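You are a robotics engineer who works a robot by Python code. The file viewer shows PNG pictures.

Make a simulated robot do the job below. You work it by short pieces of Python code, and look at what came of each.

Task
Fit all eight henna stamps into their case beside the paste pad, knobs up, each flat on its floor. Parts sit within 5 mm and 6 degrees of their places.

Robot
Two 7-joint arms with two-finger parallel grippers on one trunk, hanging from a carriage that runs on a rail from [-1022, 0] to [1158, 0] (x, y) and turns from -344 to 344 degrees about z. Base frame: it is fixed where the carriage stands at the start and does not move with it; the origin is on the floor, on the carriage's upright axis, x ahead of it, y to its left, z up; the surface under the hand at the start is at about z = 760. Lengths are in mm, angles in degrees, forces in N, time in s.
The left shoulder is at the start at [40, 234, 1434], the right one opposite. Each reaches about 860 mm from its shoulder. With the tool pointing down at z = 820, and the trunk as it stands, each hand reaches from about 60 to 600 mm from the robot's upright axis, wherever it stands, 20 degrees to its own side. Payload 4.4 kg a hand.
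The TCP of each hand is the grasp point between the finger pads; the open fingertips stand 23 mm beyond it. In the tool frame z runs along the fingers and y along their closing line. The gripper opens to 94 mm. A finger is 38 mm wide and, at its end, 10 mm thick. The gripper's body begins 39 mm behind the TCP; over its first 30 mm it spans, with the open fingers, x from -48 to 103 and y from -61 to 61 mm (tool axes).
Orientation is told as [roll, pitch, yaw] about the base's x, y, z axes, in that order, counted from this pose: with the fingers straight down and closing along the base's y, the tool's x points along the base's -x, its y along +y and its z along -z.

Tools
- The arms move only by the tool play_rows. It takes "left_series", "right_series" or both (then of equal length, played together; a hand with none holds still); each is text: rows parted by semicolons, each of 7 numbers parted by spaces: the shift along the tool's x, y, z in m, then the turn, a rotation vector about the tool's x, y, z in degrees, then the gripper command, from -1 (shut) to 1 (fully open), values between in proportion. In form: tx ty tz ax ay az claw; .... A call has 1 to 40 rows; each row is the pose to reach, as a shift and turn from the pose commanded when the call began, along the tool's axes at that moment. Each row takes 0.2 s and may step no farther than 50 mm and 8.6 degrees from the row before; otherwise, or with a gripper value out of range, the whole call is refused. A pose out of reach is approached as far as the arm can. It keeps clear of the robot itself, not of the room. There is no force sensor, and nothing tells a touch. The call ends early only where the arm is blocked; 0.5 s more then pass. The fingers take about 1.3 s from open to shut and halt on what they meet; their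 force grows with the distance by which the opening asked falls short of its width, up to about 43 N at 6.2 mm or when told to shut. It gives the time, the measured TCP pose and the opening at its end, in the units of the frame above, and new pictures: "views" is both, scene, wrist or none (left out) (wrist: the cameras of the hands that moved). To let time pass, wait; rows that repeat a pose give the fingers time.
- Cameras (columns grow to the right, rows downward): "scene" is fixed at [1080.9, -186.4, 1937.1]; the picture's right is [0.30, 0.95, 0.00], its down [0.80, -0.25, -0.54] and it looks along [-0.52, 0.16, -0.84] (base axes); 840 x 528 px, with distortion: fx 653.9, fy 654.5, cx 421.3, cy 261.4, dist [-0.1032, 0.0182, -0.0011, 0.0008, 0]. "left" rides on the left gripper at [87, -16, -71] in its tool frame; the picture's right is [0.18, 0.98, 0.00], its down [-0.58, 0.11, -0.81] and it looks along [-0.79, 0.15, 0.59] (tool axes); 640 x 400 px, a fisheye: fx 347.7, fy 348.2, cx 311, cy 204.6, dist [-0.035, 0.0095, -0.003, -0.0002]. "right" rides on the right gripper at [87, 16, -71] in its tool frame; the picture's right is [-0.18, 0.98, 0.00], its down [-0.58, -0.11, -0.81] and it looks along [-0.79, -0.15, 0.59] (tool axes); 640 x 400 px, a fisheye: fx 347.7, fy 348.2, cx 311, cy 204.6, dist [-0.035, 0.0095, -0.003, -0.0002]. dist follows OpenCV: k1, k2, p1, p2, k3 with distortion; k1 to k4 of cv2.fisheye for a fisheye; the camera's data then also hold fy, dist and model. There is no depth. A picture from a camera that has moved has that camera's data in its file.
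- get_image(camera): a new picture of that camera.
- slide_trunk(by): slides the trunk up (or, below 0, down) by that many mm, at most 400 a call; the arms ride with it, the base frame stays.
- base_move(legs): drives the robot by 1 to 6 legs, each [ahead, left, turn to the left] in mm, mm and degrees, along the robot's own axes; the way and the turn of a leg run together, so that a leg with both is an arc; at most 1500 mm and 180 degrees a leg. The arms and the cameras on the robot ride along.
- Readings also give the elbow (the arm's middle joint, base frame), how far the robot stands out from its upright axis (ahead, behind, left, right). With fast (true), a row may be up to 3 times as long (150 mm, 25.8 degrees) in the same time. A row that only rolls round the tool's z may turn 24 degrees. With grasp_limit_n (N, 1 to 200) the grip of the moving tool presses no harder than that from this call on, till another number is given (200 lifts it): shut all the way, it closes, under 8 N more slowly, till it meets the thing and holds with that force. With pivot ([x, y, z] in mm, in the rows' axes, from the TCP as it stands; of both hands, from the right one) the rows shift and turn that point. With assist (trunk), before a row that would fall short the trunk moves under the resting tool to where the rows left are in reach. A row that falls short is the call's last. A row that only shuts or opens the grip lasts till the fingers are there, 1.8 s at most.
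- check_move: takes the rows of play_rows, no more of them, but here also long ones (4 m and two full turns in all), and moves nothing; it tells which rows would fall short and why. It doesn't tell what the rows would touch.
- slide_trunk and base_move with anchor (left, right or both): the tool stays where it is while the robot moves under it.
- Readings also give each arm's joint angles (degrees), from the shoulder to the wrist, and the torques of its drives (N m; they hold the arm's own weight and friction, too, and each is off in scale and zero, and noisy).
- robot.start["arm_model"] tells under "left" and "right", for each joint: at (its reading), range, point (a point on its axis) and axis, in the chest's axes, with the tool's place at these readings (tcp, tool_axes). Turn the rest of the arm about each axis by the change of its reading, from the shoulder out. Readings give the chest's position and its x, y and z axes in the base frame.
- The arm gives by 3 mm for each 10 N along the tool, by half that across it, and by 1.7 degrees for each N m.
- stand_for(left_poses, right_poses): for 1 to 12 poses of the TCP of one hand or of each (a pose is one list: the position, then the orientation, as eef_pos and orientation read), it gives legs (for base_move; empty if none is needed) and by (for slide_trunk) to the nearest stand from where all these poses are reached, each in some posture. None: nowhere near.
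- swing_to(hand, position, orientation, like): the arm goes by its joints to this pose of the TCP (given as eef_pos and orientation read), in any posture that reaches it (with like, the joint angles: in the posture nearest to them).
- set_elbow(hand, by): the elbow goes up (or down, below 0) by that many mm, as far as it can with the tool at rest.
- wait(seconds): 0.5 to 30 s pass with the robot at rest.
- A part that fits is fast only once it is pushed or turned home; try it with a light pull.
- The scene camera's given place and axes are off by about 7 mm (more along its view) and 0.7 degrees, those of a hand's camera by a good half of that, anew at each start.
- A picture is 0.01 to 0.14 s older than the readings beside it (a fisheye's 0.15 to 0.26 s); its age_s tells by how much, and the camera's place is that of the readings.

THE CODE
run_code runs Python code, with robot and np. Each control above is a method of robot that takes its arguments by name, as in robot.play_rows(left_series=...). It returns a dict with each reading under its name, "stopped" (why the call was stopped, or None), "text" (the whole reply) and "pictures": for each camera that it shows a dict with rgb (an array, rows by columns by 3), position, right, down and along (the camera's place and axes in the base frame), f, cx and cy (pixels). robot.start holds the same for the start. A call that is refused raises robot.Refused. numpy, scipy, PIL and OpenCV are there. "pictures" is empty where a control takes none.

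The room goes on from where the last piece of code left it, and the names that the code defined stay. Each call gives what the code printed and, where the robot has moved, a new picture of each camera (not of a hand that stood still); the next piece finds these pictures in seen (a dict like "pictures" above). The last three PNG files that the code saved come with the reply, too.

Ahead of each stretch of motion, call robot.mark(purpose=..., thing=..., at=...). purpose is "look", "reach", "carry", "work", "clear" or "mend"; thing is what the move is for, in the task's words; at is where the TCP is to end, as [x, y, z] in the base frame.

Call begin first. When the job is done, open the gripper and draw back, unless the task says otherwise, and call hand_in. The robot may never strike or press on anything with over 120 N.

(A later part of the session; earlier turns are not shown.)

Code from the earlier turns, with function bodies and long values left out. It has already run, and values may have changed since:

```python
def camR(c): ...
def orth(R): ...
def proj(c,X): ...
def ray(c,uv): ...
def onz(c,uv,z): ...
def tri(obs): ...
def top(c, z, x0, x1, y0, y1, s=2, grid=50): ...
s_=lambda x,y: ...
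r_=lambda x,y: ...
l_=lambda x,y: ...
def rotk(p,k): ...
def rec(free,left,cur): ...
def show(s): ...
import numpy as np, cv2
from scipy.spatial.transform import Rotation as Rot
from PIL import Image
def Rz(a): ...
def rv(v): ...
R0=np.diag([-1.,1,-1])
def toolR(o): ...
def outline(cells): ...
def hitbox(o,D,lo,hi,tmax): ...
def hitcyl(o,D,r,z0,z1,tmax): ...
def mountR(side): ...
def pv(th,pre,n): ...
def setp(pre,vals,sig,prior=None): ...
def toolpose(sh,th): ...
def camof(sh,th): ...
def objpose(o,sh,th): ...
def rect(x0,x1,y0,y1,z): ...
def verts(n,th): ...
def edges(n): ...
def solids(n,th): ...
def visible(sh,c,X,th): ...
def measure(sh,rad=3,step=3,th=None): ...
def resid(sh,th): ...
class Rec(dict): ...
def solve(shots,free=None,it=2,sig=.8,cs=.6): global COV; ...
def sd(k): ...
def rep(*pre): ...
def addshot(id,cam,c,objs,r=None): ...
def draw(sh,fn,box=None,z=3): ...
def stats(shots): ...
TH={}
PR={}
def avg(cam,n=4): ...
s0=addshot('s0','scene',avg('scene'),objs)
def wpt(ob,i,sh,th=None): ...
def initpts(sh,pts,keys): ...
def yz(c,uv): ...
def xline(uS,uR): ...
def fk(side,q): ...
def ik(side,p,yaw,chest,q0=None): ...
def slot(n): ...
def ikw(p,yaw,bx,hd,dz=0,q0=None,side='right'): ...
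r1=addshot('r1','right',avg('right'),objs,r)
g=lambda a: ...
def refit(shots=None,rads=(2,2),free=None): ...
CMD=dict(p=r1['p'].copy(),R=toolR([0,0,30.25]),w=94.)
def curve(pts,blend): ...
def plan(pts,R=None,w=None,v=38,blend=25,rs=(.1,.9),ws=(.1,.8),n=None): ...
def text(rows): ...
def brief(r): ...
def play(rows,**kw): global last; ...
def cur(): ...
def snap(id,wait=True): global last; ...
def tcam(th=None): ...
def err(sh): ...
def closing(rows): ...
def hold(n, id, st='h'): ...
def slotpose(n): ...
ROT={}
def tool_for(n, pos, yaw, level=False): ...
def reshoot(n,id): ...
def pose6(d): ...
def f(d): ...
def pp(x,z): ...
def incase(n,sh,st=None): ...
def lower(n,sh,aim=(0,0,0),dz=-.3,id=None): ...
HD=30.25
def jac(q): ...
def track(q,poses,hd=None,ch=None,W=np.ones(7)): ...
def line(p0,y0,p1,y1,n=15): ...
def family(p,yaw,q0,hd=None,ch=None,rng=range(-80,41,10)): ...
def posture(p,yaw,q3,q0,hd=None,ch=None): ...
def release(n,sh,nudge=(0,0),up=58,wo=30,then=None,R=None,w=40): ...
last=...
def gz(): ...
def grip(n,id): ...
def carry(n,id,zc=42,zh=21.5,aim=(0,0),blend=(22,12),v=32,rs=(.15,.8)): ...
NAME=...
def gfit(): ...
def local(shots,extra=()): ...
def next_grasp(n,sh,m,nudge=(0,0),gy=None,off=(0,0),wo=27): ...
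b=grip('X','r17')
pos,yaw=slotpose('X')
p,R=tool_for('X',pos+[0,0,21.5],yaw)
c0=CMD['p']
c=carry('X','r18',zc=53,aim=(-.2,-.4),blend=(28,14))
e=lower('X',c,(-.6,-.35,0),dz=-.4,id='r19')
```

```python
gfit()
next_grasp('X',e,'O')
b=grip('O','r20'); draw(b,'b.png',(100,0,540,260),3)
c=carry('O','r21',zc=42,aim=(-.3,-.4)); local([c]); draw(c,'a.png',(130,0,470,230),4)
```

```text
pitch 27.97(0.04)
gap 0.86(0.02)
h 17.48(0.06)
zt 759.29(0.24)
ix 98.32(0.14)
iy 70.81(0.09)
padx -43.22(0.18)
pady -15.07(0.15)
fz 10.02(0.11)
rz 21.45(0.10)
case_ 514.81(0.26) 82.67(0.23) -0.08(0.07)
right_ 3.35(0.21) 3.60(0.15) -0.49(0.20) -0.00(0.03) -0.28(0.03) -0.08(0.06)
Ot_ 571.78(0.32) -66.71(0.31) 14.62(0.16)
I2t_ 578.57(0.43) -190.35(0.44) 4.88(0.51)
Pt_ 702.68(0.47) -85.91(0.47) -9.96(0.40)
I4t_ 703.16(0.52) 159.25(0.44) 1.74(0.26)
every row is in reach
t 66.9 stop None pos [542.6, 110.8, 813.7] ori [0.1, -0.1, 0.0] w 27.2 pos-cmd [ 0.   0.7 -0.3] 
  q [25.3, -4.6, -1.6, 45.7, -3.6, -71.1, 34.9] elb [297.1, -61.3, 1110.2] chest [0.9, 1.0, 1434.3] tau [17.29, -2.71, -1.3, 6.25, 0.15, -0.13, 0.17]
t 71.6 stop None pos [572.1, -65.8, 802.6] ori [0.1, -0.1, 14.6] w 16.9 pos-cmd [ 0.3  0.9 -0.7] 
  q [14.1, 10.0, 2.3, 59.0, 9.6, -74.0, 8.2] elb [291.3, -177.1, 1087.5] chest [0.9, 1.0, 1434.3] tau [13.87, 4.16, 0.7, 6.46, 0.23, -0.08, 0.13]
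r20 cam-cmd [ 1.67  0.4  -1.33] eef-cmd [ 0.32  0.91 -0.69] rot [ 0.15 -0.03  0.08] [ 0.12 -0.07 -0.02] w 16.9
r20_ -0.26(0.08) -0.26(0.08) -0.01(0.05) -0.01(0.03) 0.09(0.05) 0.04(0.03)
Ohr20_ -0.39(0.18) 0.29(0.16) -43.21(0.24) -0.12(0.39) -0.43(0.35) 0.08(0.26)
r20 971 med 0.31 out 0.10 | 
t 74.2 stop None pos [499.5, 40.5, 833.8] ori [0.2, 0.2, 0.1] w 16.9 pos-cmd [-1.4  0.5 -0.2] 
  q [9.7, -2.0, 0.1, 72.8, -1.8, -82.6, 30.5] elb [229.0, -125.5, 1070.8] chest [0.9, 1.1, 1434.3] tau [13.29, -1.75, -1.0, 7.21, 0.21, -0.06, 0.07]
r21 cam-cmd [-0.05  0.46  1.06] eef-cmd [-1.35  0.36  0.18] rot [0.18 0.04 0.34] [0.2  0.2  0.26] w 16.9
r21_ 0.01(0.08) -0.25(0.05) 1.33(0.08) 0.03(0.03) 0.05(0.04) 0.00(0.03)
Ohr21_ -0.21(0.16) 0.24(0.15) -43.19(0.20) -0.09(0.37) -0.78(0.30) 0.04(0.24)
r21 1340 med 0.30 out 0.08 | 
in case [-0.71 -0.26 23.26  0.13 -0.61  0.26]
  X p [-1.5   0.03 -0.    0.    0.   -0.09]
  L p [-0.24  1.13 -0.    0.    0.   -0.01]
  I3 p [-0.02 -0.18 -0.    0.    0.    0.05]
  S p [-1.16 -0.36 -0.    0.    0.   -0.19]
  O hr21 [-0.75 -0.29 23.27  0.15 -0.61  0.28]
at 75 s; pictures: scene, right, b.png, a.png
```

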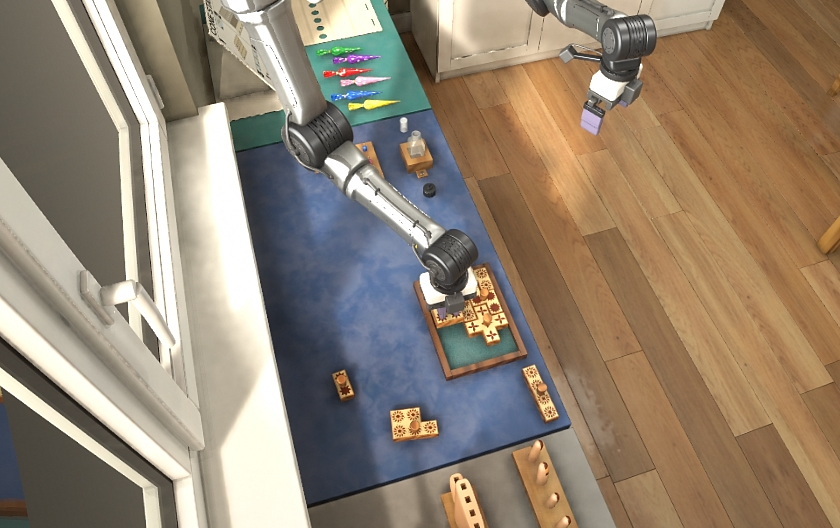

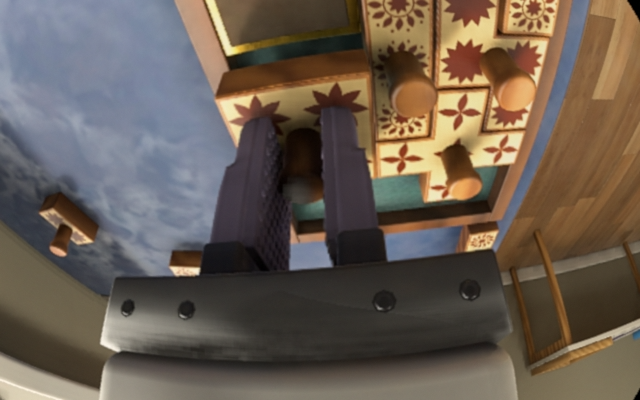

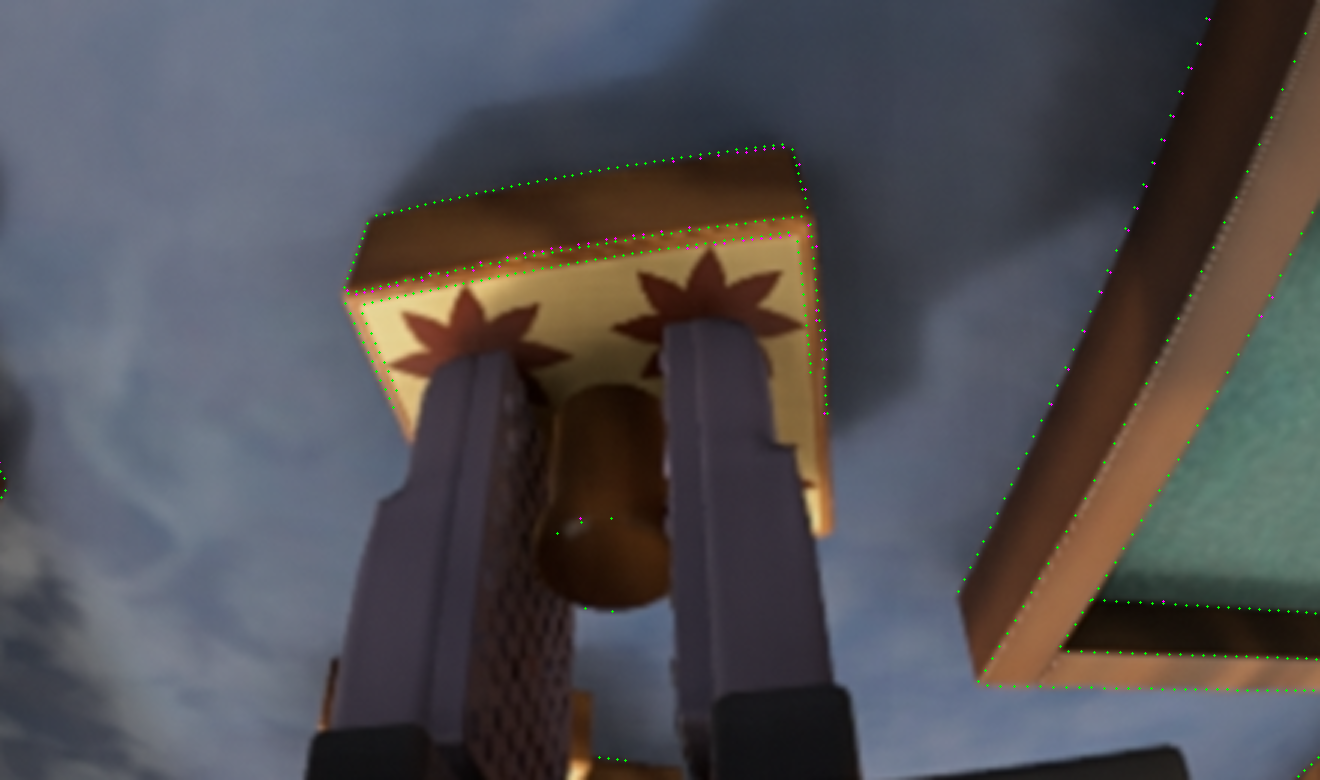

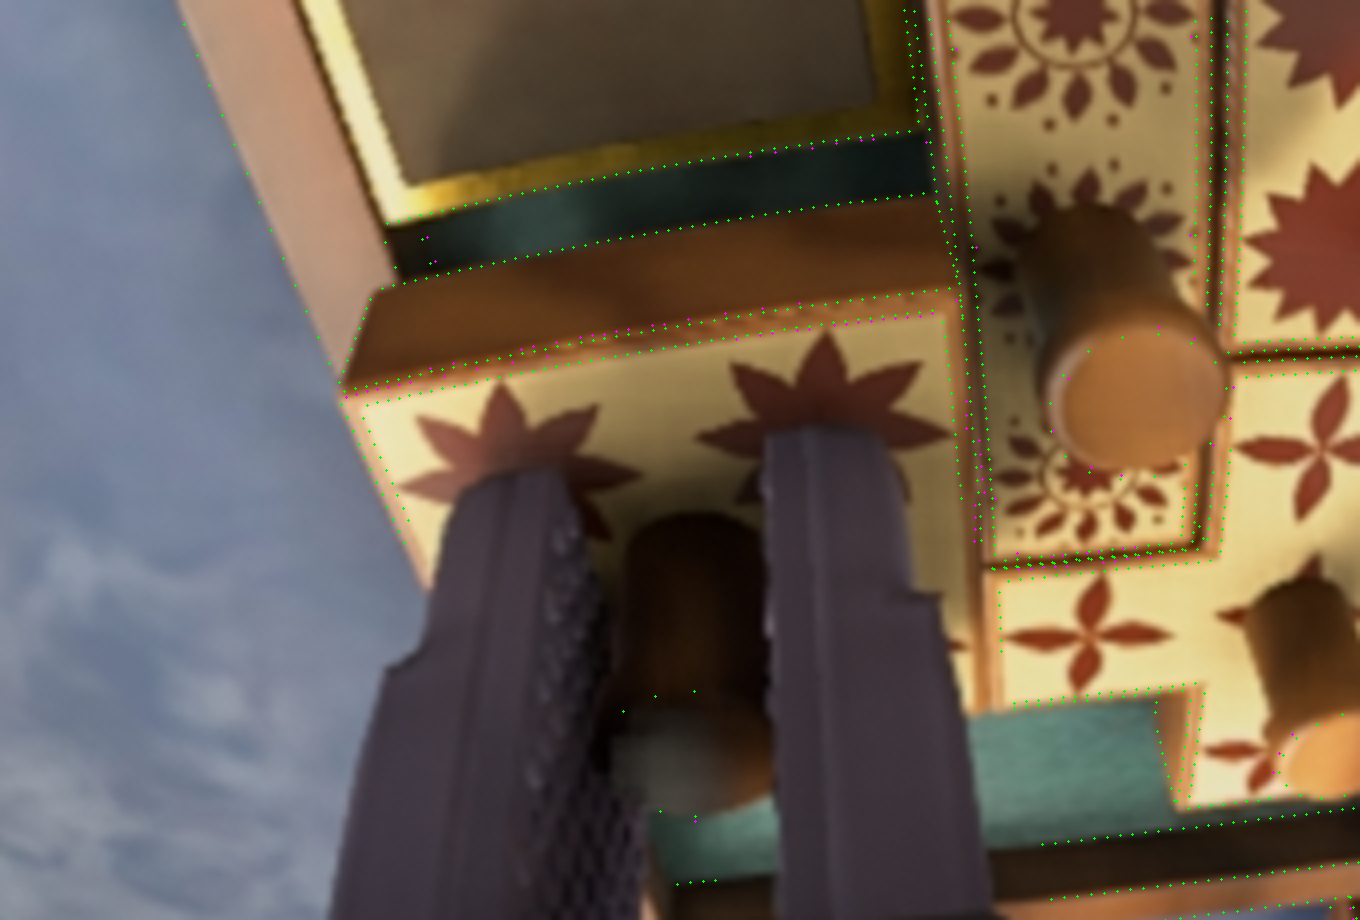

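```python
e=lower('O',c,(-.6,-.2,0),dz=-.4,id='r22'); local([e]); draw(e,'a.png',(130,0,470,230),4)
ROT['I4']=1
for bx in (170,200,230):
    ch=np.array([bx,0,1434.5]); print('stand',bx)
    q=track(e['q'],line(e['p'],0,e['p']+[0,0,55],0,4))[-1][0]; cp,cy=e['p']+[bx,0,55],0
    for nm,p,y in (('P',[703,-86,803],-10),('P place',slot('P')+[0,0,812],0),('I4',[703,159,803],1.7),('I4 place',slot('I4')+[0,0,812],90),('I2',[579,-190,803],5),('I2 place',slot('I2')+[0,0,812],0)):
        o=track(q,line(cp,cy,p,y),ch=ch); q=o[-1][0]; cp,cy=p,y; print('  ',nm,q.round(),o[-1][1].round(),'min elbow y',round(min(x[1][1] for x in o)))
```

```text
correct [0.15 0.09 0.  ] -0.28 down 23.7
t 76.2 stop None pos [501.4, 42.0, 812.8] ori [0.2, 0.2, -0.4] w 16.9 pos-cmd [0.4 1.9 2.4] 
  q [11.1, -2.1, 0.4, 66.9, -1.8, -78.0, 31.0] elb [234.4, -118.4, 1072.5] chest [1.0, 1.0, 1434.5] tau [11.49, -0.1, -0.73, 4.49, 0.08, 0.41, 0.1]
r22 cam-cmd [1.51 1.89 2.46] eef-cmd [0.6  1.87 2.45] rot [0.21 0.08 0.14] [0.2  0.2  0.04] w 16.9
r22_ 0.14(0.07) -0.39(0.03) 0.84(0.05) 0.12(0.03) 0.07(0.03) 0.07(0.03)
Ohr22_ -0.20(0.25) 0.25(0.16) -43.21(0.22) -0.11(0.39) -0.89(0.46) 0.12(0.26)
r22 1340 med 0.35 out 0.08 | 
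in case [ 0.72  0.76  0.31  0.21 -0.67 -0.08]
  X p [-1.47 -0.02 -0.    0.    0.   -0.12]
  L p [-0.25  1.12 -0.    0.    0.   -0.01]
  I3 p [-0.03 -0.12 -0.    0.    0.   -0.04]
  S p [-1.17 -0.41 -0.    0.    0.   -0.08]
  O hr22 [ 0.77  0.76  0.27  0.21 -0.71 -0.08]
stand 170
   P [  7.   6.  10.  69.   5. -77.  29.] [ 408. -182. 1069.] min elbow y -182
   P place [ -2.  -8.  -3.  81.  -8. -80.  35.] [ 315. -128. 1063.] min elbow y -182
   I4 [ 33.  -8.  -2.  28.  -7. -62.  38.] [ 494.  -18. 1143.] min elbow y -128
   I4 place [  7.   7. -25.  75.  10. -79. -38.] [ 403. -176. 1067.] min elbow y -176
   I2 [-17.   6.  15.  91.  10. -77.  10.] [ 278. -263. 1070.] min elbow y -263
   I2 place [  8. -16.   0.  67. -16. -76.  36.] [ 342.  -51. 1083.] min elbow y -263
stand 200
   P [  2.   4.  10.  75.   4. -78.  30.] [ 408. -189. 1063.] min elbow y -189
   P place [ -6.  -9.  -5.  84.  -9. -80.  36.] [ 318. -133. 1064.] min elbow y -189
   I4 [ 26. -10.  -3.  41.  -8. -68.  38.] [ 484.  -31. 1117.] min elbow y -133
   I4 place [  4.   8. -27.  79.   9. -79. -34.] [ 417. -188. 1064.] min elbow y -188
   I2 [-21.   6.  13.  95.  11. -75.  12.] [ 284. -275. 1077.] min elbow y -275
   I2 place [  4. -17.  -2.  71. -17. -76.  38.] [ 347.  -59. 1080.] min elbow y -275
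stand 230
   P [ -2.   3.   9.  80.   3. -79.  31.] [ 410. -195. 1060.] min elbow y -195
   P place [ -9. -10.  -6.  87. -11. -79.  37.] [ 323. -138. 1066.] min elbow y -195
   I4 [ 20. -11.  -3.  49. -10. -71.  39.] [ 481.  -39. 1102.] min elbow y -138
   I4 place [  1.   8. -29.  83.   8. -80. -32.] [ 431. -198. 1062.] min elbow y -198
   I2 [-25.   6.  11.  98.  10. -74.  14.] [ 290. -286. 1085.] min elbow y -286
   I2 place [  0. -18.  -4.  74. -18. -76.  39.] [ 351.  -65. 1079.] min elbow y -286
at 77 s; pictures: scene, right, a.png
```

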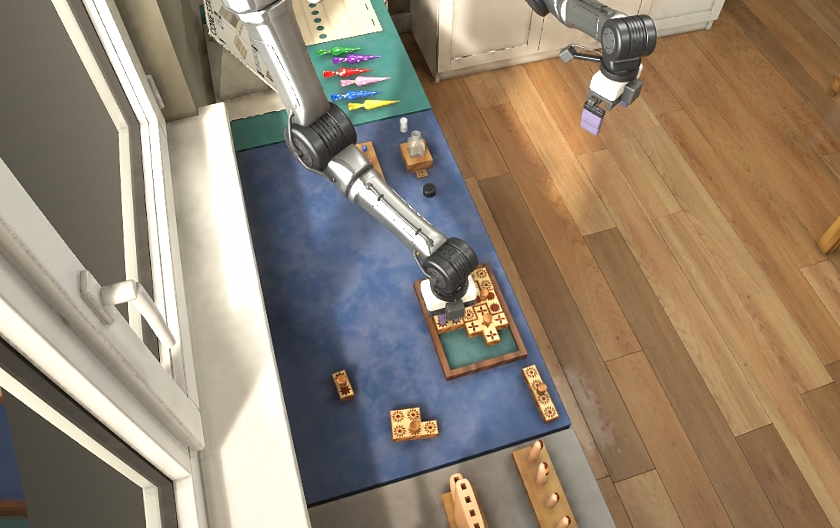

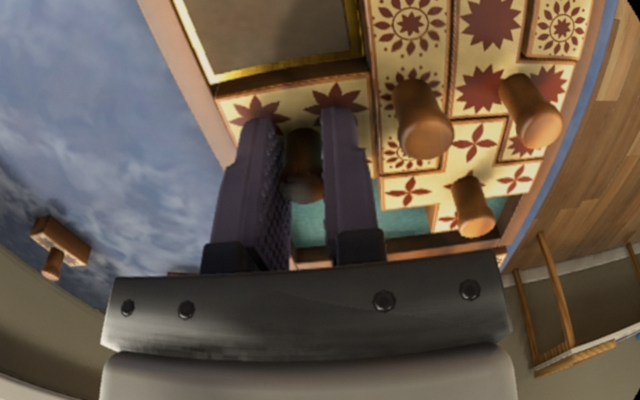

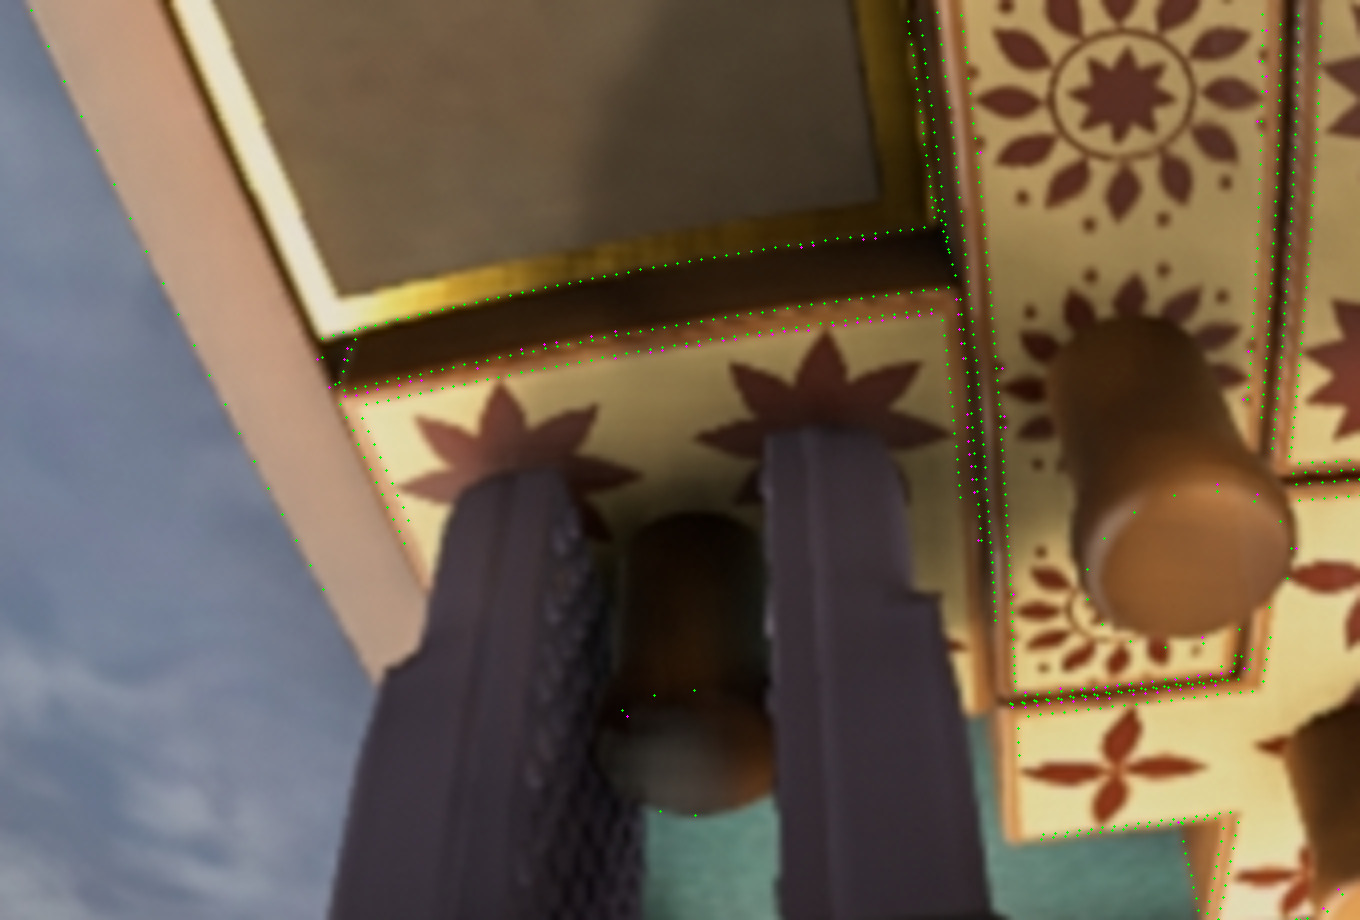

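```python
robot.mark(purpose='clear',thing=NAME['O'],at=[float(x) for x in CMD['p']+[0,0,58]])
rows=release('O',e,(-1.4,-.6),58,wo=27,w=38)
rows=[(p+[0,0,1.3],R,w) for p,R,w in rows]
play(rows)
before=last
robot.mark(purpose='reach',thing=NAME['P'],at=[703,-86,803])
last=robot.base_move(legs=[[200*np.cos(np.radians(HD)),-200*np.sin(np.radians(HD)),0]])
print(before['robot x, y, heading'],last['robot x, y, heading'],last['stopped'])
last=robot.wait(seconds=0.6)
print(last['robot x, y, heading'],last['chest position'],last['chest axes'])
CMD['p']=CMD['p']+[last['robot x, y, heading'][0]-before['robot x, y, heading'][0],0,0]; brief(last)
d=snap('r23',wait=False)
for i in range(3): PR['r23_%d'%i]=(0,1.5)
refit([d],(6,4,3,2),lambda k:k[:-1] in('r23_',)); rep('r23_'); print(err(d)); stats([d]); draw(d,'a.png',(0,0,640,300),2)
```

```text
t 78.3 stop None pos [500.2, 39.0, 869.4] ori [0.0, 0.1, -0.4] w 38.1 pos-cmd [ 0.6 -0.5 -0.3] 
  q [8.5, -1.6, -0.7, 80.5, -1.4, -89.1, 31.5] elb [222.0, -129.7, 1070.5] chest [1.0, 1.1, 1434.2] tau [12.65, -1.13, -1.21, 6.43, 0.09, -0.19, 0.17]
[3.3, -1.4, 30.3] [196.6, -1.5, 29.8] None
[191.0, 1.7, 29.8] [194.7, 0.6, 1434.9] [[0.8665, 0.4991, 0.0], [-0.4991, 0.8665, 0.0], [0.0, 0.0, 1.0]]
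t 80.7 stop None pos [694.1, 36.8, 869.2] ori [-0.1, 0.2, -0.6] w 38.1 pos-cmd [ 6.8 -2.7 -0.5] 
  q [8.6, -1.6, -0.7, 80.3, -1.5, -89.1, 31.5] elb [419.0, -131.5, 1067.6] chest [194.7, 0.6, 1434.9] tau [12.68, -1.57, -1.3, 6.9, 0.13, -0.09, 0.13]
r23 cam-cmd [ 8.34 -2.75 -1.55] eef-cmd [ 6.8  -2.73 -0.45] rot [-0.04  0.07 -0.14] [-0.1   0.2  -0.16] w 38.1
r23_ 2.38(0.18) -0.91(0.20) -0.06(0.09) -0.04(0.06) -0.01(0.08) 0.02(0.05)
[ 7.42357733 -2.73309182 -0.72165215]
r23 458 med 0.34 out 0.10 |
at 81 s; pictures: scene, right, left, a.png
```

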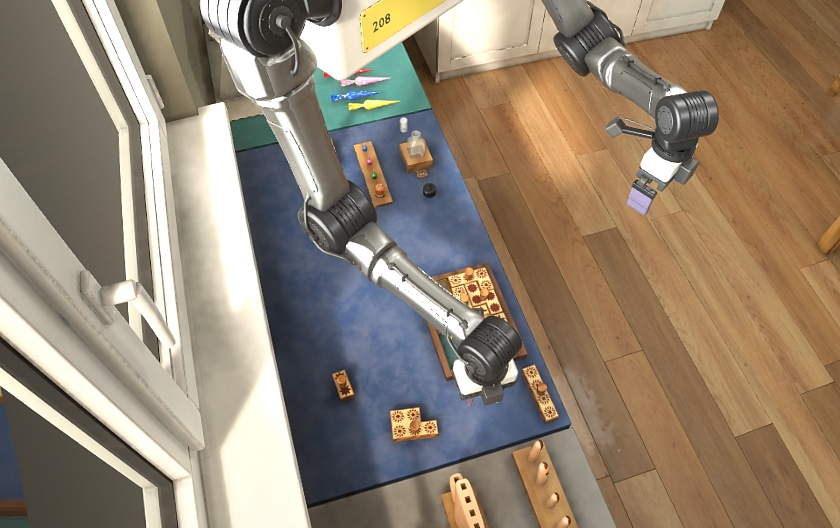

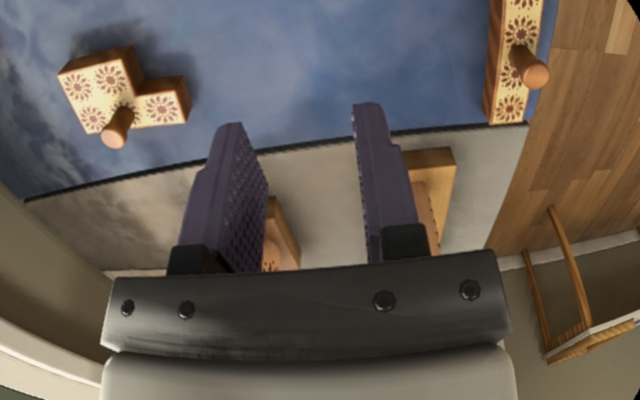

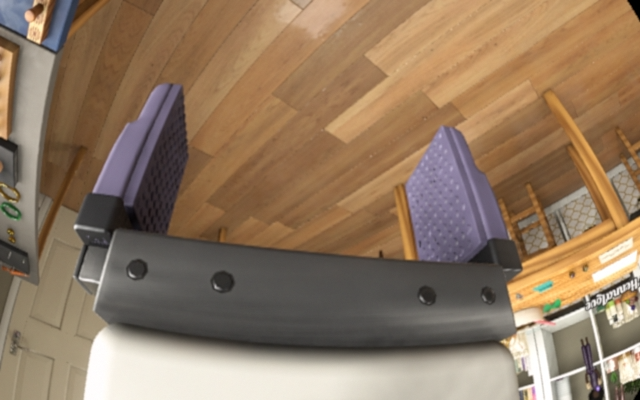

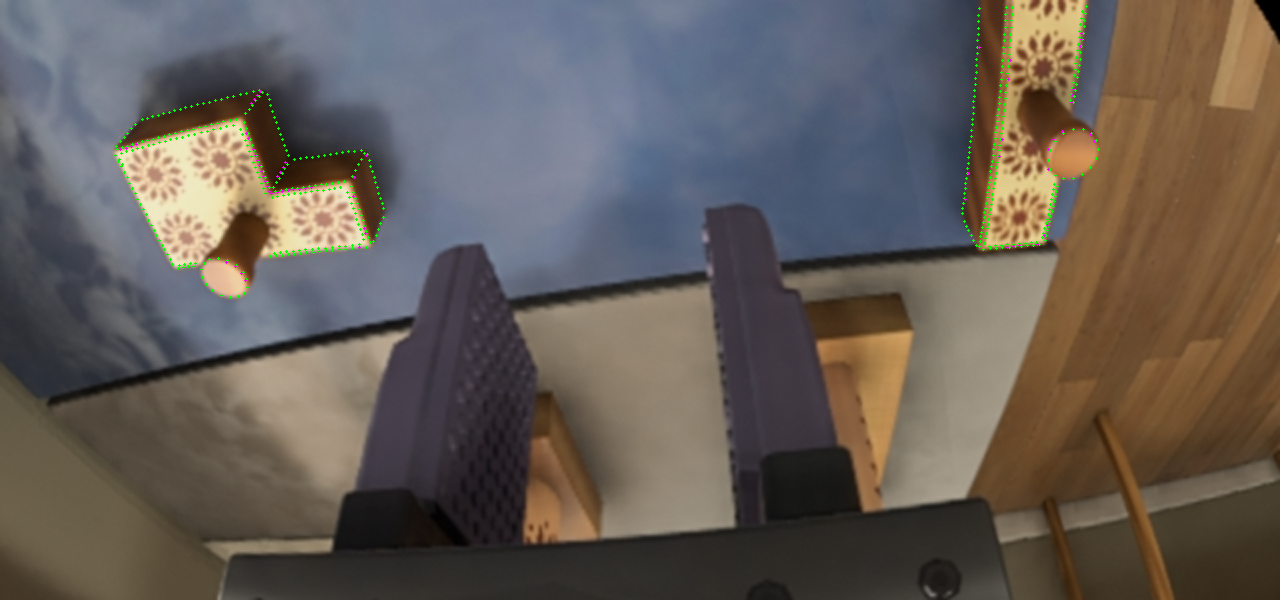

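```python
p_,T_=toolpose(d,TH); d['p']=(d['pc']+d['pe'])/2; setp('r23_',np.r_[p_-d['p'],pv(TH,'r23_',6)[3:]],[1]*3+[.1]*3,prior=[0]*6)
HD=29.95; CH=np.array([194.7,.6,1434.9])
gfit(); p_,T_=toolpose(d,TH); print(p_)
CMD['p']=(p_+d['p'])/2-[.3,0,0]; CMD['R']=Rz(-.2)@CMD['R']; d['cmd']=dict(CMD)
tgt=np.array([TH['Pt_0'],TH['Pt_1'],gz()])
robot.mark(purpose='reach',thing=NAME['P'],at=[float(x) for x in tgt])
play(closing(plan([[tgt[0],tgt[1],860],tgt],toolR([0,0,TH['Pt_2']]),36,blend=25,rs=(0,.7))),grasp_limit_n=15)
b=grip('P','r24'); draw(b,'b.png',(100,0,540,260),3)
c=carry('P','r25',zc=42,aim=(-.2,-.4)); local([c]); draw(c,'a.png',(130,0,470,230),4)
```

```text
pitch 27.98(0.03)
gap 0.86(0.02)
h 17.46(0.05)
zt 759.20(0.22)
ix 98.33(0.12)
iy 70.76(0.08)
padx -43.01(0.14)
pady -15.31(0.13)
fz 9.92(0.09)
rz 21.49(0.09)
case_ 514.79(0.22) 82.75(0.19) -0.08(0.06)
right_ 3.38(0.19) 3.58(0.14) -0.54(0.18) -0.01(0.03) -0.27(0.03) -0.10(0.06)
I2t_ 578.67(0.37) -190.42(0.38) 5.03(0.28)
Pt_ 702.72(0.40) -85.82(0.39) -9.86(0.17)
I4t_ 703.31(0.42) 159.34(0.36) 1.83(0.14)
[694.8129823   36.81501891 868.81164777]
t 84.7 stop None pos [702.3, -85.5, 804.0] ori [0.0, 0.3, -9.9] w 16.8 pos-cmd [-0.4  0.3  0.7] 
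  q [2.9, 4.7, 9.1, 74.5, 4.5, -78.4, 29.5] elb [406.6, -189.2, 1064.4] chest [194.7, 0.5, 1434.9] tau [9.98, 3.02, 0.09, 6.53, 0.17, -0.14, 0.17]
r24 cam-cmd [ 1.21  1.13 -0.67] eef-cmd [-0.42  0.32  0.72] rot [0.16 0.14 0.06] [ 0.05  0.3  -0.04] w 16.8
r24_ -0.69(0.29) -0.17(0.71) 0.27(0.69) -0.01(0.10) 0.01(0.10) -0.01(0.10)
Phr24_ 0.73(0.13) 0.07(0.06) -44.64(0.10) -0.08(0.21) -0.63(0.22) 0.03(0.14)
r24 386 med 0.36 out 0.23 | 
t 88.0 stop None pos [568.0, 54.5, 834.5] ori [-0.1, 0.1, 0.1] w 16.8 pos-cmd [-1.8  0.3 -0.8] 
  q [-5.9, -7.9, -6.3, 88.9, -8.6, -84.0, 36.3] elb [311.7, -139.0, 1064.4] chest [194.7, 0.5, 1434.9] tau [7.56, -4.74, -2.24, 7.14, 0.25, -0.17, 0.14]
r25 cam-cmd [ 0.99  0.99 -0.72] eef-cmd [-1.68  0.28 -0.56] rot [-0.08  0.06  0.25] [-0.1   0.1   0.21] w 16.8
r25_ -0.98(0.06) -0.59(0.07) -0.16(0.09) 0.11(0.04) -0.11(0.05) -0.13(0.03)
Phr25_ 0.74(0.12) 0.08(0.06) -44.51(0.10) -0.31(0.17) -0.74(0.19) -0.15(0.11)
r25 1163 med 0.37 out 0.16 | 
in case [-1.38 -0.55 21.04 -0.28 -0.77 -0.08]
  X p [-1.46 -0.02 -0.    0.    0.    0.02]
  L p [-0.26  1.08 -0.    0.    0.   -0.  ]
  I3 p [ 0.09 -0.17 -0.    0.    0.   -0.04]
  S p [-1.14 -0.45 -0.    0.    0.   -0.04]
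  O p [ 0.04 -0.64 -0.    0.    0.   -0.55]
  P hr25 [-1.28 -0.57 21.23 -0.35 -0.66  0.05]
at 89 s; pictures: scene, right, b.png, a.png
```

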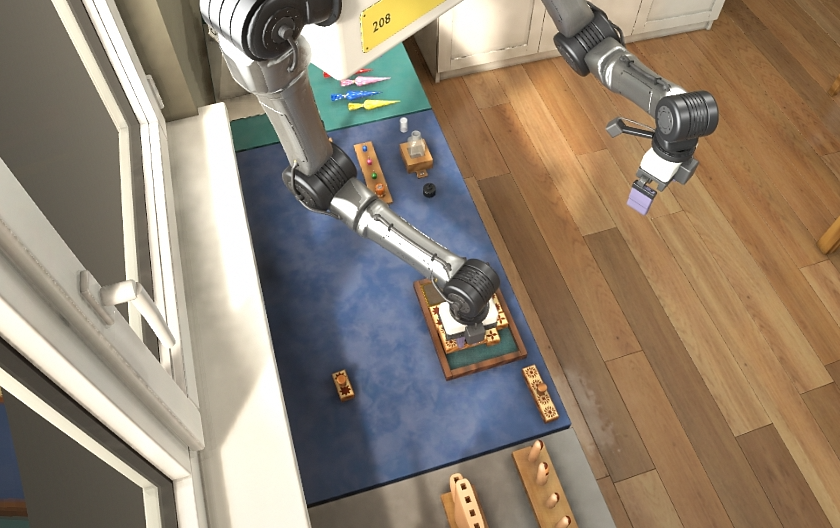

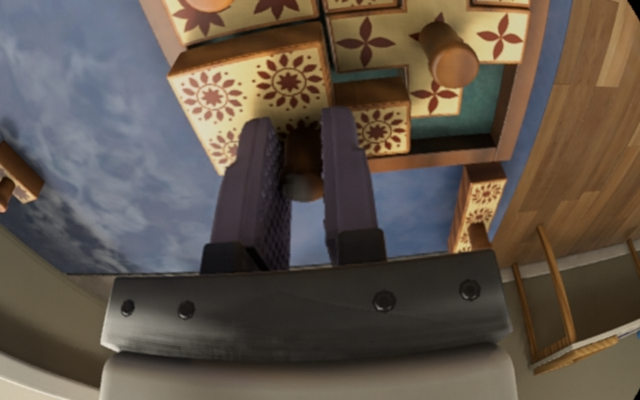

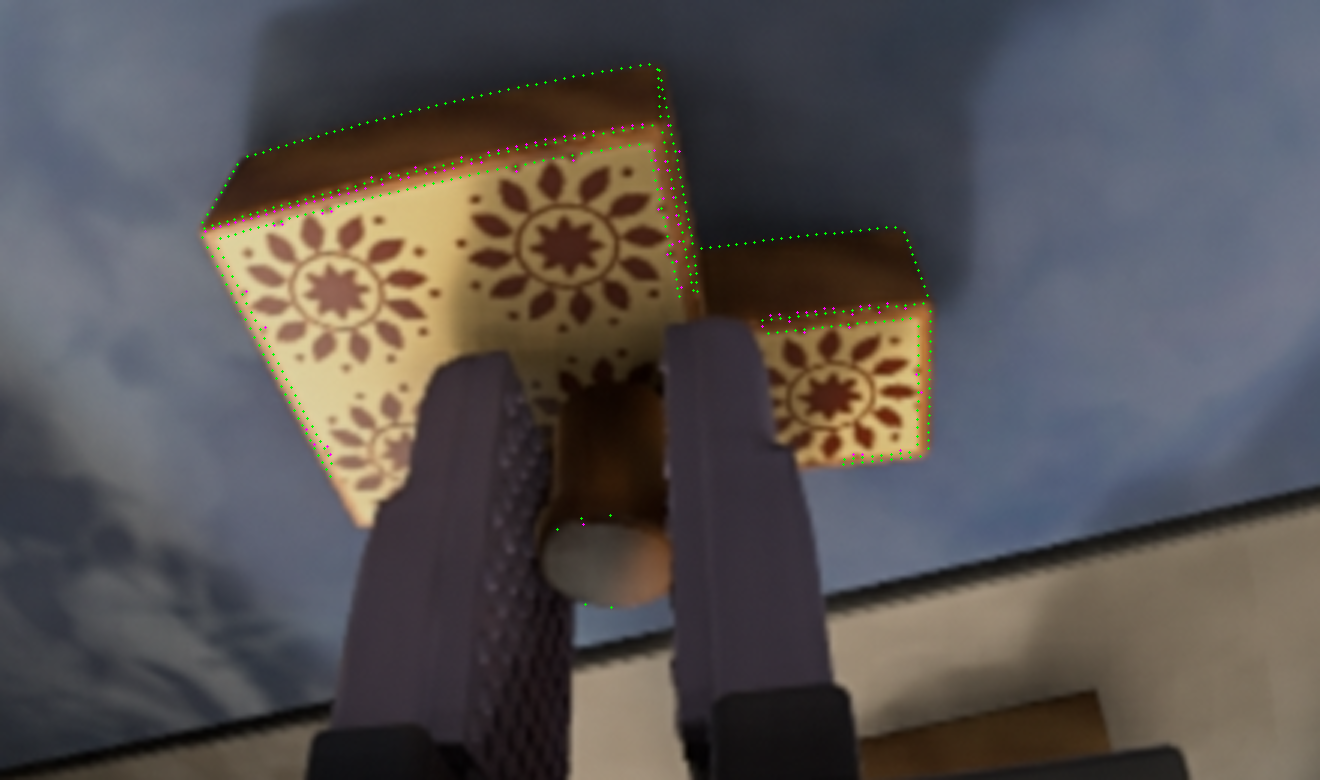

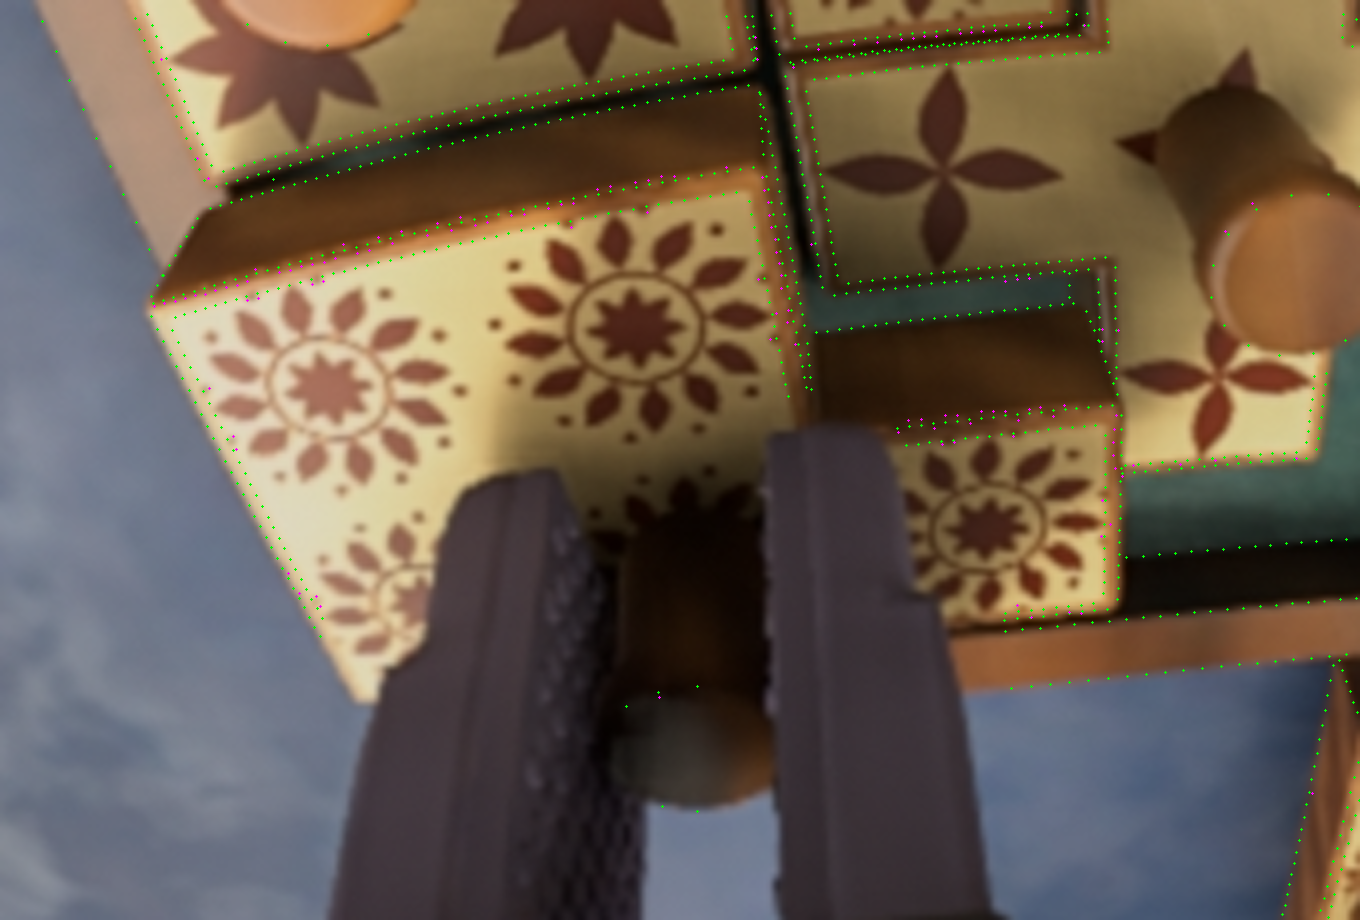

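```python
e=lower('P',c,(-.2,-.1,0),dz=-.1,id='r26'); local([e]); draw(e,'a.png',(130,0,470,230),4)
# the pegs on the next table, near the long bar
cS=camof(s0,TH); c1=camof(r1,TH)
print('peg top',tri([(cS,s_(1076,1090)),(c1,(286,229))]),'peg foot',tri([(cS,s_(1048,1156)),(c1,(282,193))]))
Image.fromarray(np.clip(r1['im'][150:280,200:360],0,255).astype(np.uint8)).resize((1120,910),Image.BICUBIC).save('b.png')
```

```text
correct [1.08 0.47 0.  ] -0.05 down 21.3
t 90.1 stop None pos [570.4, 56.1, 815.1] ori [0.0, 0.1, 0.1] w 16.8 pos-cmd [-0.5  1.4  1.2] 
  q [-4.8, -7.8, -5.9, 84.1, -8.3, -80.3, 36.6] elb [321.0, -137.2, 1064.2] chest [194.7, 0.6, 1434.9] tau [6.72, -4.4, -2.08, 6.86, 0.19, -0.25, 0.09]
r26 cam-cmd [0.48 0.73 0.75] eef-cmd [-0.56  1.11  1.17] rot [0.02 0.07 0.24] [0.   0.1  0.21] w 16.8
r26_ -0.26(0.04) -0.20(0.03) -0.68(0.05) 0.03(0.03) -0.05(0.04) 0.02(0.02)
Phr26_ 0.90(0.17) 0.07(0.08) -44.66(0.11) -0.21(0.18) -0.72(0.26) -0.11(0.11)
r26 1263 med 0.30 out 0.07 | 
in case [ 0.73  0.52  0.11 -0.17 -0.68  0.11]
  X p [-1.46  0.08 -0.    0.    0.    0.02]
  L p [-0.26  1.08 -0.    0.    0.   -0.  ]
  I3 p [ 0.22 -0.18 -0.    0.    0.   -0.07]
  S p [-1.17 -0.46 -0.    0.    0.   -0.03]
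  O p [ 0.03 -0.83 -0.    0.    0.   -0.49]
  P hr26 [ 0.7   0.49  0.18 -0.23 -0.68  0.1 ]
peg top (array([810.65033772, 104.64099782, 851.96288263]), [4.2, 4.2]) peg foot (array([818.06316567,  98.59378594, 782.49572727]), [2.8, 2.8])
at 91 s; pictures: scene, right, a.png, b.png
```

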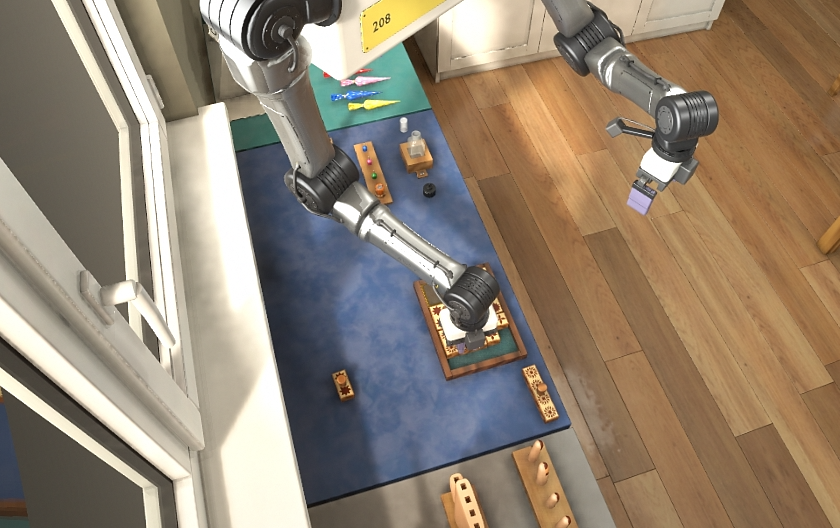

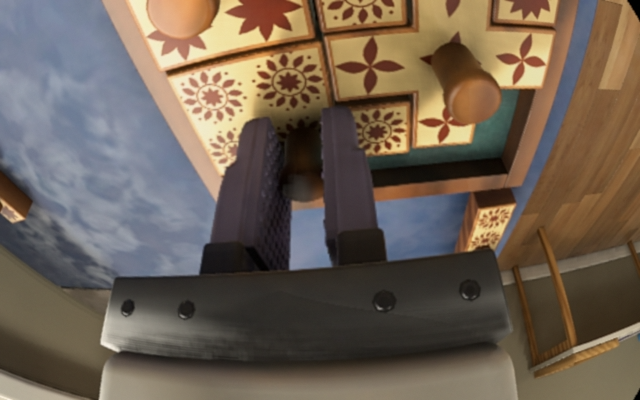

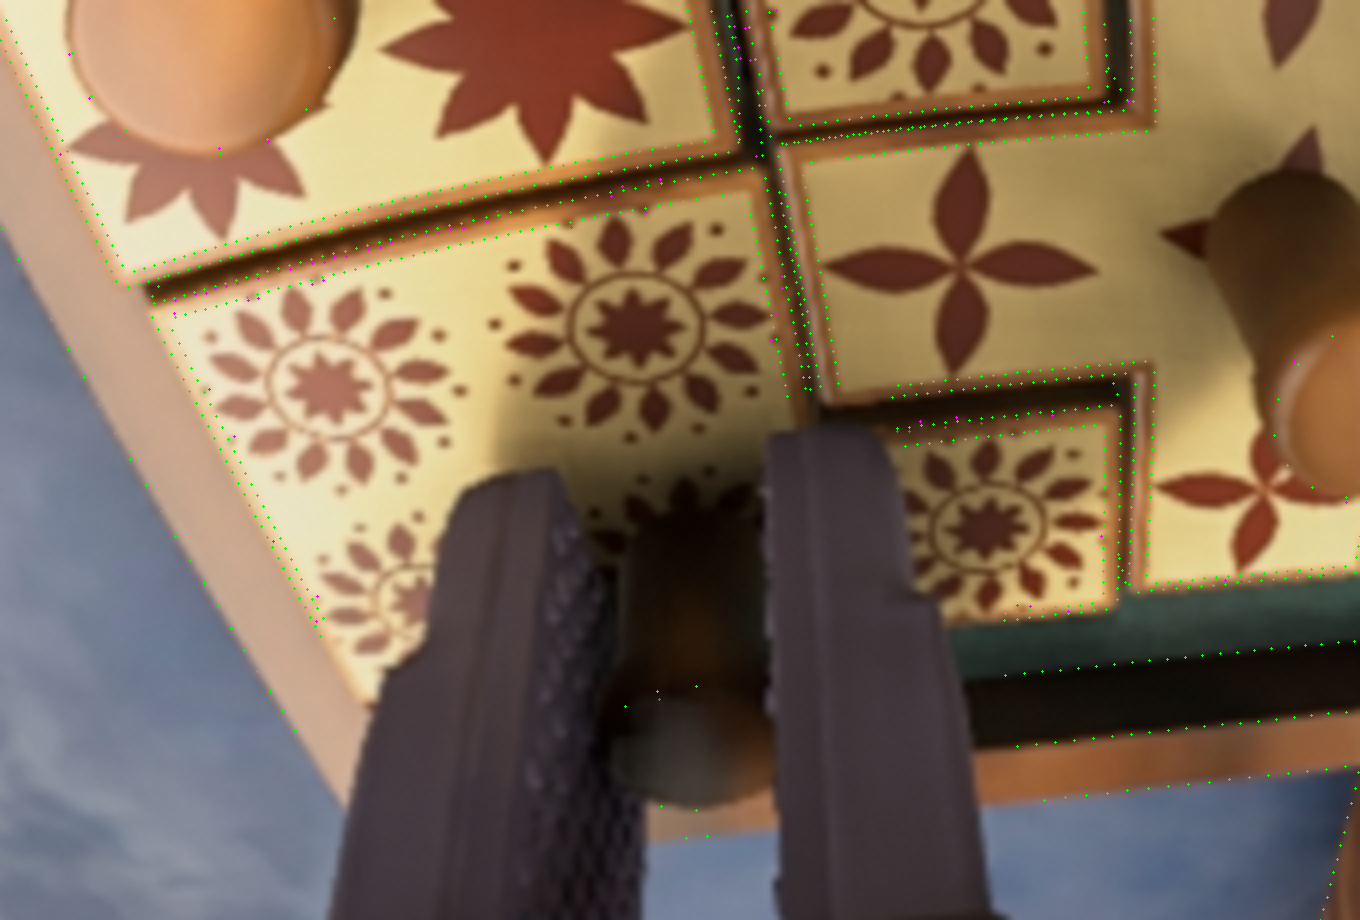

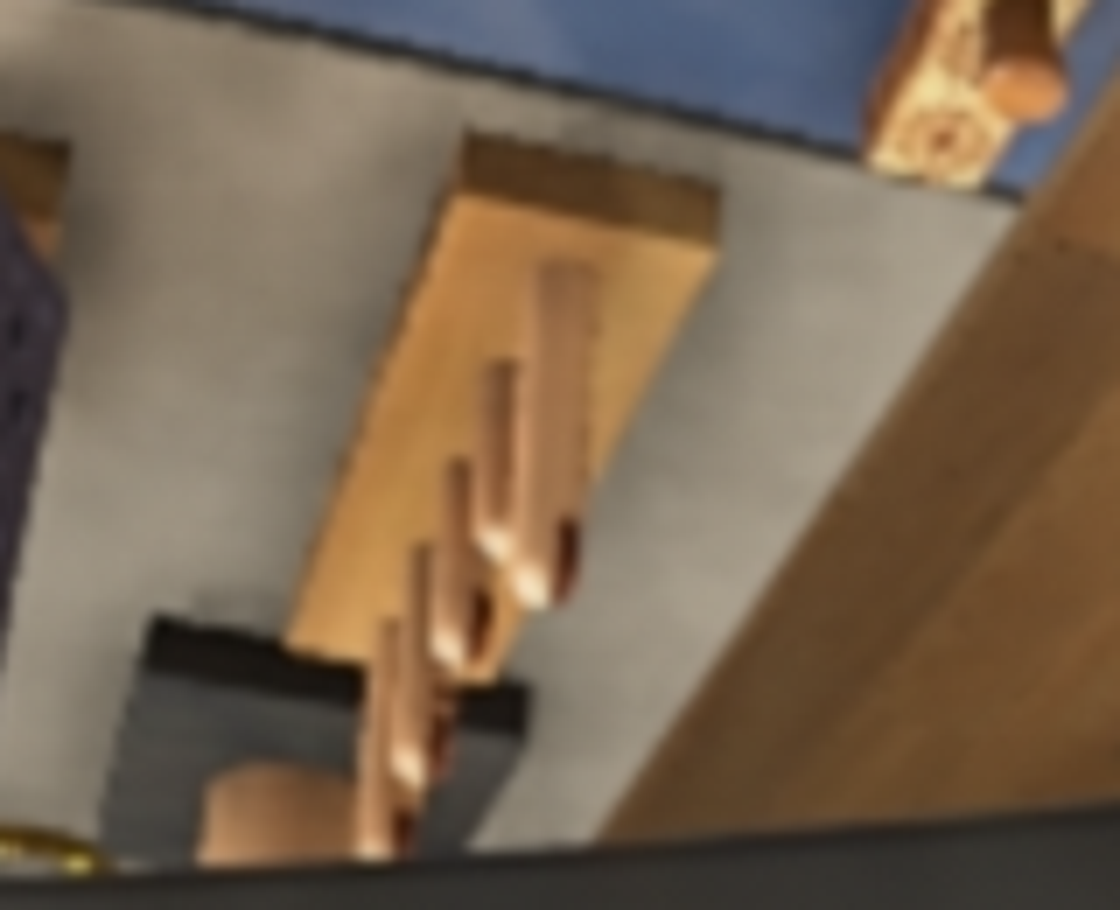

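```python
next_grasp('P',e,'I4',(-1.8,-.3),gy=26.6-(90-TH['I4t_2']),off=(3,0))
b=grip('I4','r27'); draw(b,'b.png',(100,0,540,260),3)
pos,yaw=slotpose('I4'); p,R=tool_for('I4',pos+[0,0,21.5],yaw); print(p,Rot.from_matrix(R@R0).as_euler('xyz',degrees=True))
c=carry('I4','r28',zc=52,aim=(0,-.3),blend=(25,14),rs=(.12,.8)); local([c]); draw(c,'a.png',(100,0,540,280),3)
```

```text
every row is in reach
t 91.5 stop None pos [568.3, 55.4, 814.7] ori [0.0, 0.1, 0.1] w 27.0 pos-cmd [-0.8  1.   0.8] 
  q [-5.0, -7.8, -5.9, 84.3, -8.3, -80.3, 36.6] elb [317.8, -134.4, 1063.1] chest [194.7, 0.5, 1434.9] tau [7.38, -5.26, -2.55, 6.58, 0.11, -0.19, 0.19]
t 97.5 stop None pos [703.4, 156.5, 803.5] ori [-0.1, -0.2, -61.4] w 17.3 pos-cmd [-1.3 -0.2  0.2] 
  q [26.8, -10.9, 1.3, 39.8, -11.4, -67.3, 99.6] elb [478.3, -23.9, 1119.5] chest [194.7, 0.6, 1434.6] tau [16.93, -5.14, -2.08, 6.12, 0.17, -0.12, 0.18]
r27 cam-cmd [-0.24  0.02 -0.28] eef-cmd [-1.34 -0.2   0.22] rot [-0.27  0.01  0.17] [-0.22 -0.01  0.17] w 17.1
r27_ -0.23(0.16) 1.02(0.21) -0.10(0.30) 0.06(0.06) -0.06(0.08) 0.04(0.06)
I4hr27_ -2.76(0.20) 0.42(0.13) -43.05(0.19) -1.17(0.29) -0.85(0.31) 62.51(0.29)
r27 779 med 0.33 out 0.19 | 
[601.36267775  69.53851944 833.67253733] [ 0.          0.         27.41426347]
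t 103.2 stop None pos [600.4, 68.8, 834.9] ori [0.0, 0.3, 27.4] w 17.1 pos-cmd [-1.  -0.4  1.2] 
  q [3.4, 6.6, -24.3, 83.1, 7.7, -83.9, 25.7] elb [409.2, -183.6, 1066.7] chest [194.7, 0.6, 1435.2] tau [9.76, -1.46, 0.64, 6.66, 0.21, -0.02, 0.13]
r28 cam-cmd [-0.21 -0.33 -0.41] eef-cmd [-0.96 -0.64  1.23] rot [-0.16  0.32  0.1 ] [-0.14  0.27 -0.01] w 17.1
r28_ 0.54(0.07) -1.09(0.07) 0.02(0.08) 0.04(0.05) -0.07(0.07) 0.00(0.04)
I4hr28_ -2.23(0.12) 0.39(0.09) -43.50(0.13) -0.57(0.23) 0.42(0.24) 62.73(0.21)
r28 908 med 0.31 out 0.14 | 
in case [ 0.48 -1.58 21.35  0.33  0.81  0.28]
  X p [-1.46  0.09 -0.    0.    0.    0.03]
  L p [-0.26  1.08 -0.    0.    0.   -0.  ]
  I3 p [ 0.23 -0.18 -0.    0.    0.   -0.07]
  S p [-1.19 -0.46 -0.    0.    0.   -0.03]
  O p [ 0.03 -0.84 -0.    0.    0.   -0.49]
  P p [-1.    0.   -0.    0.    0.   -0.15]
  I4 hr28 [ 0.5  -1.68 21.41  0.35  0.78  0.29]
at 104 s; pictures: scene, right, b.png, a.png
```

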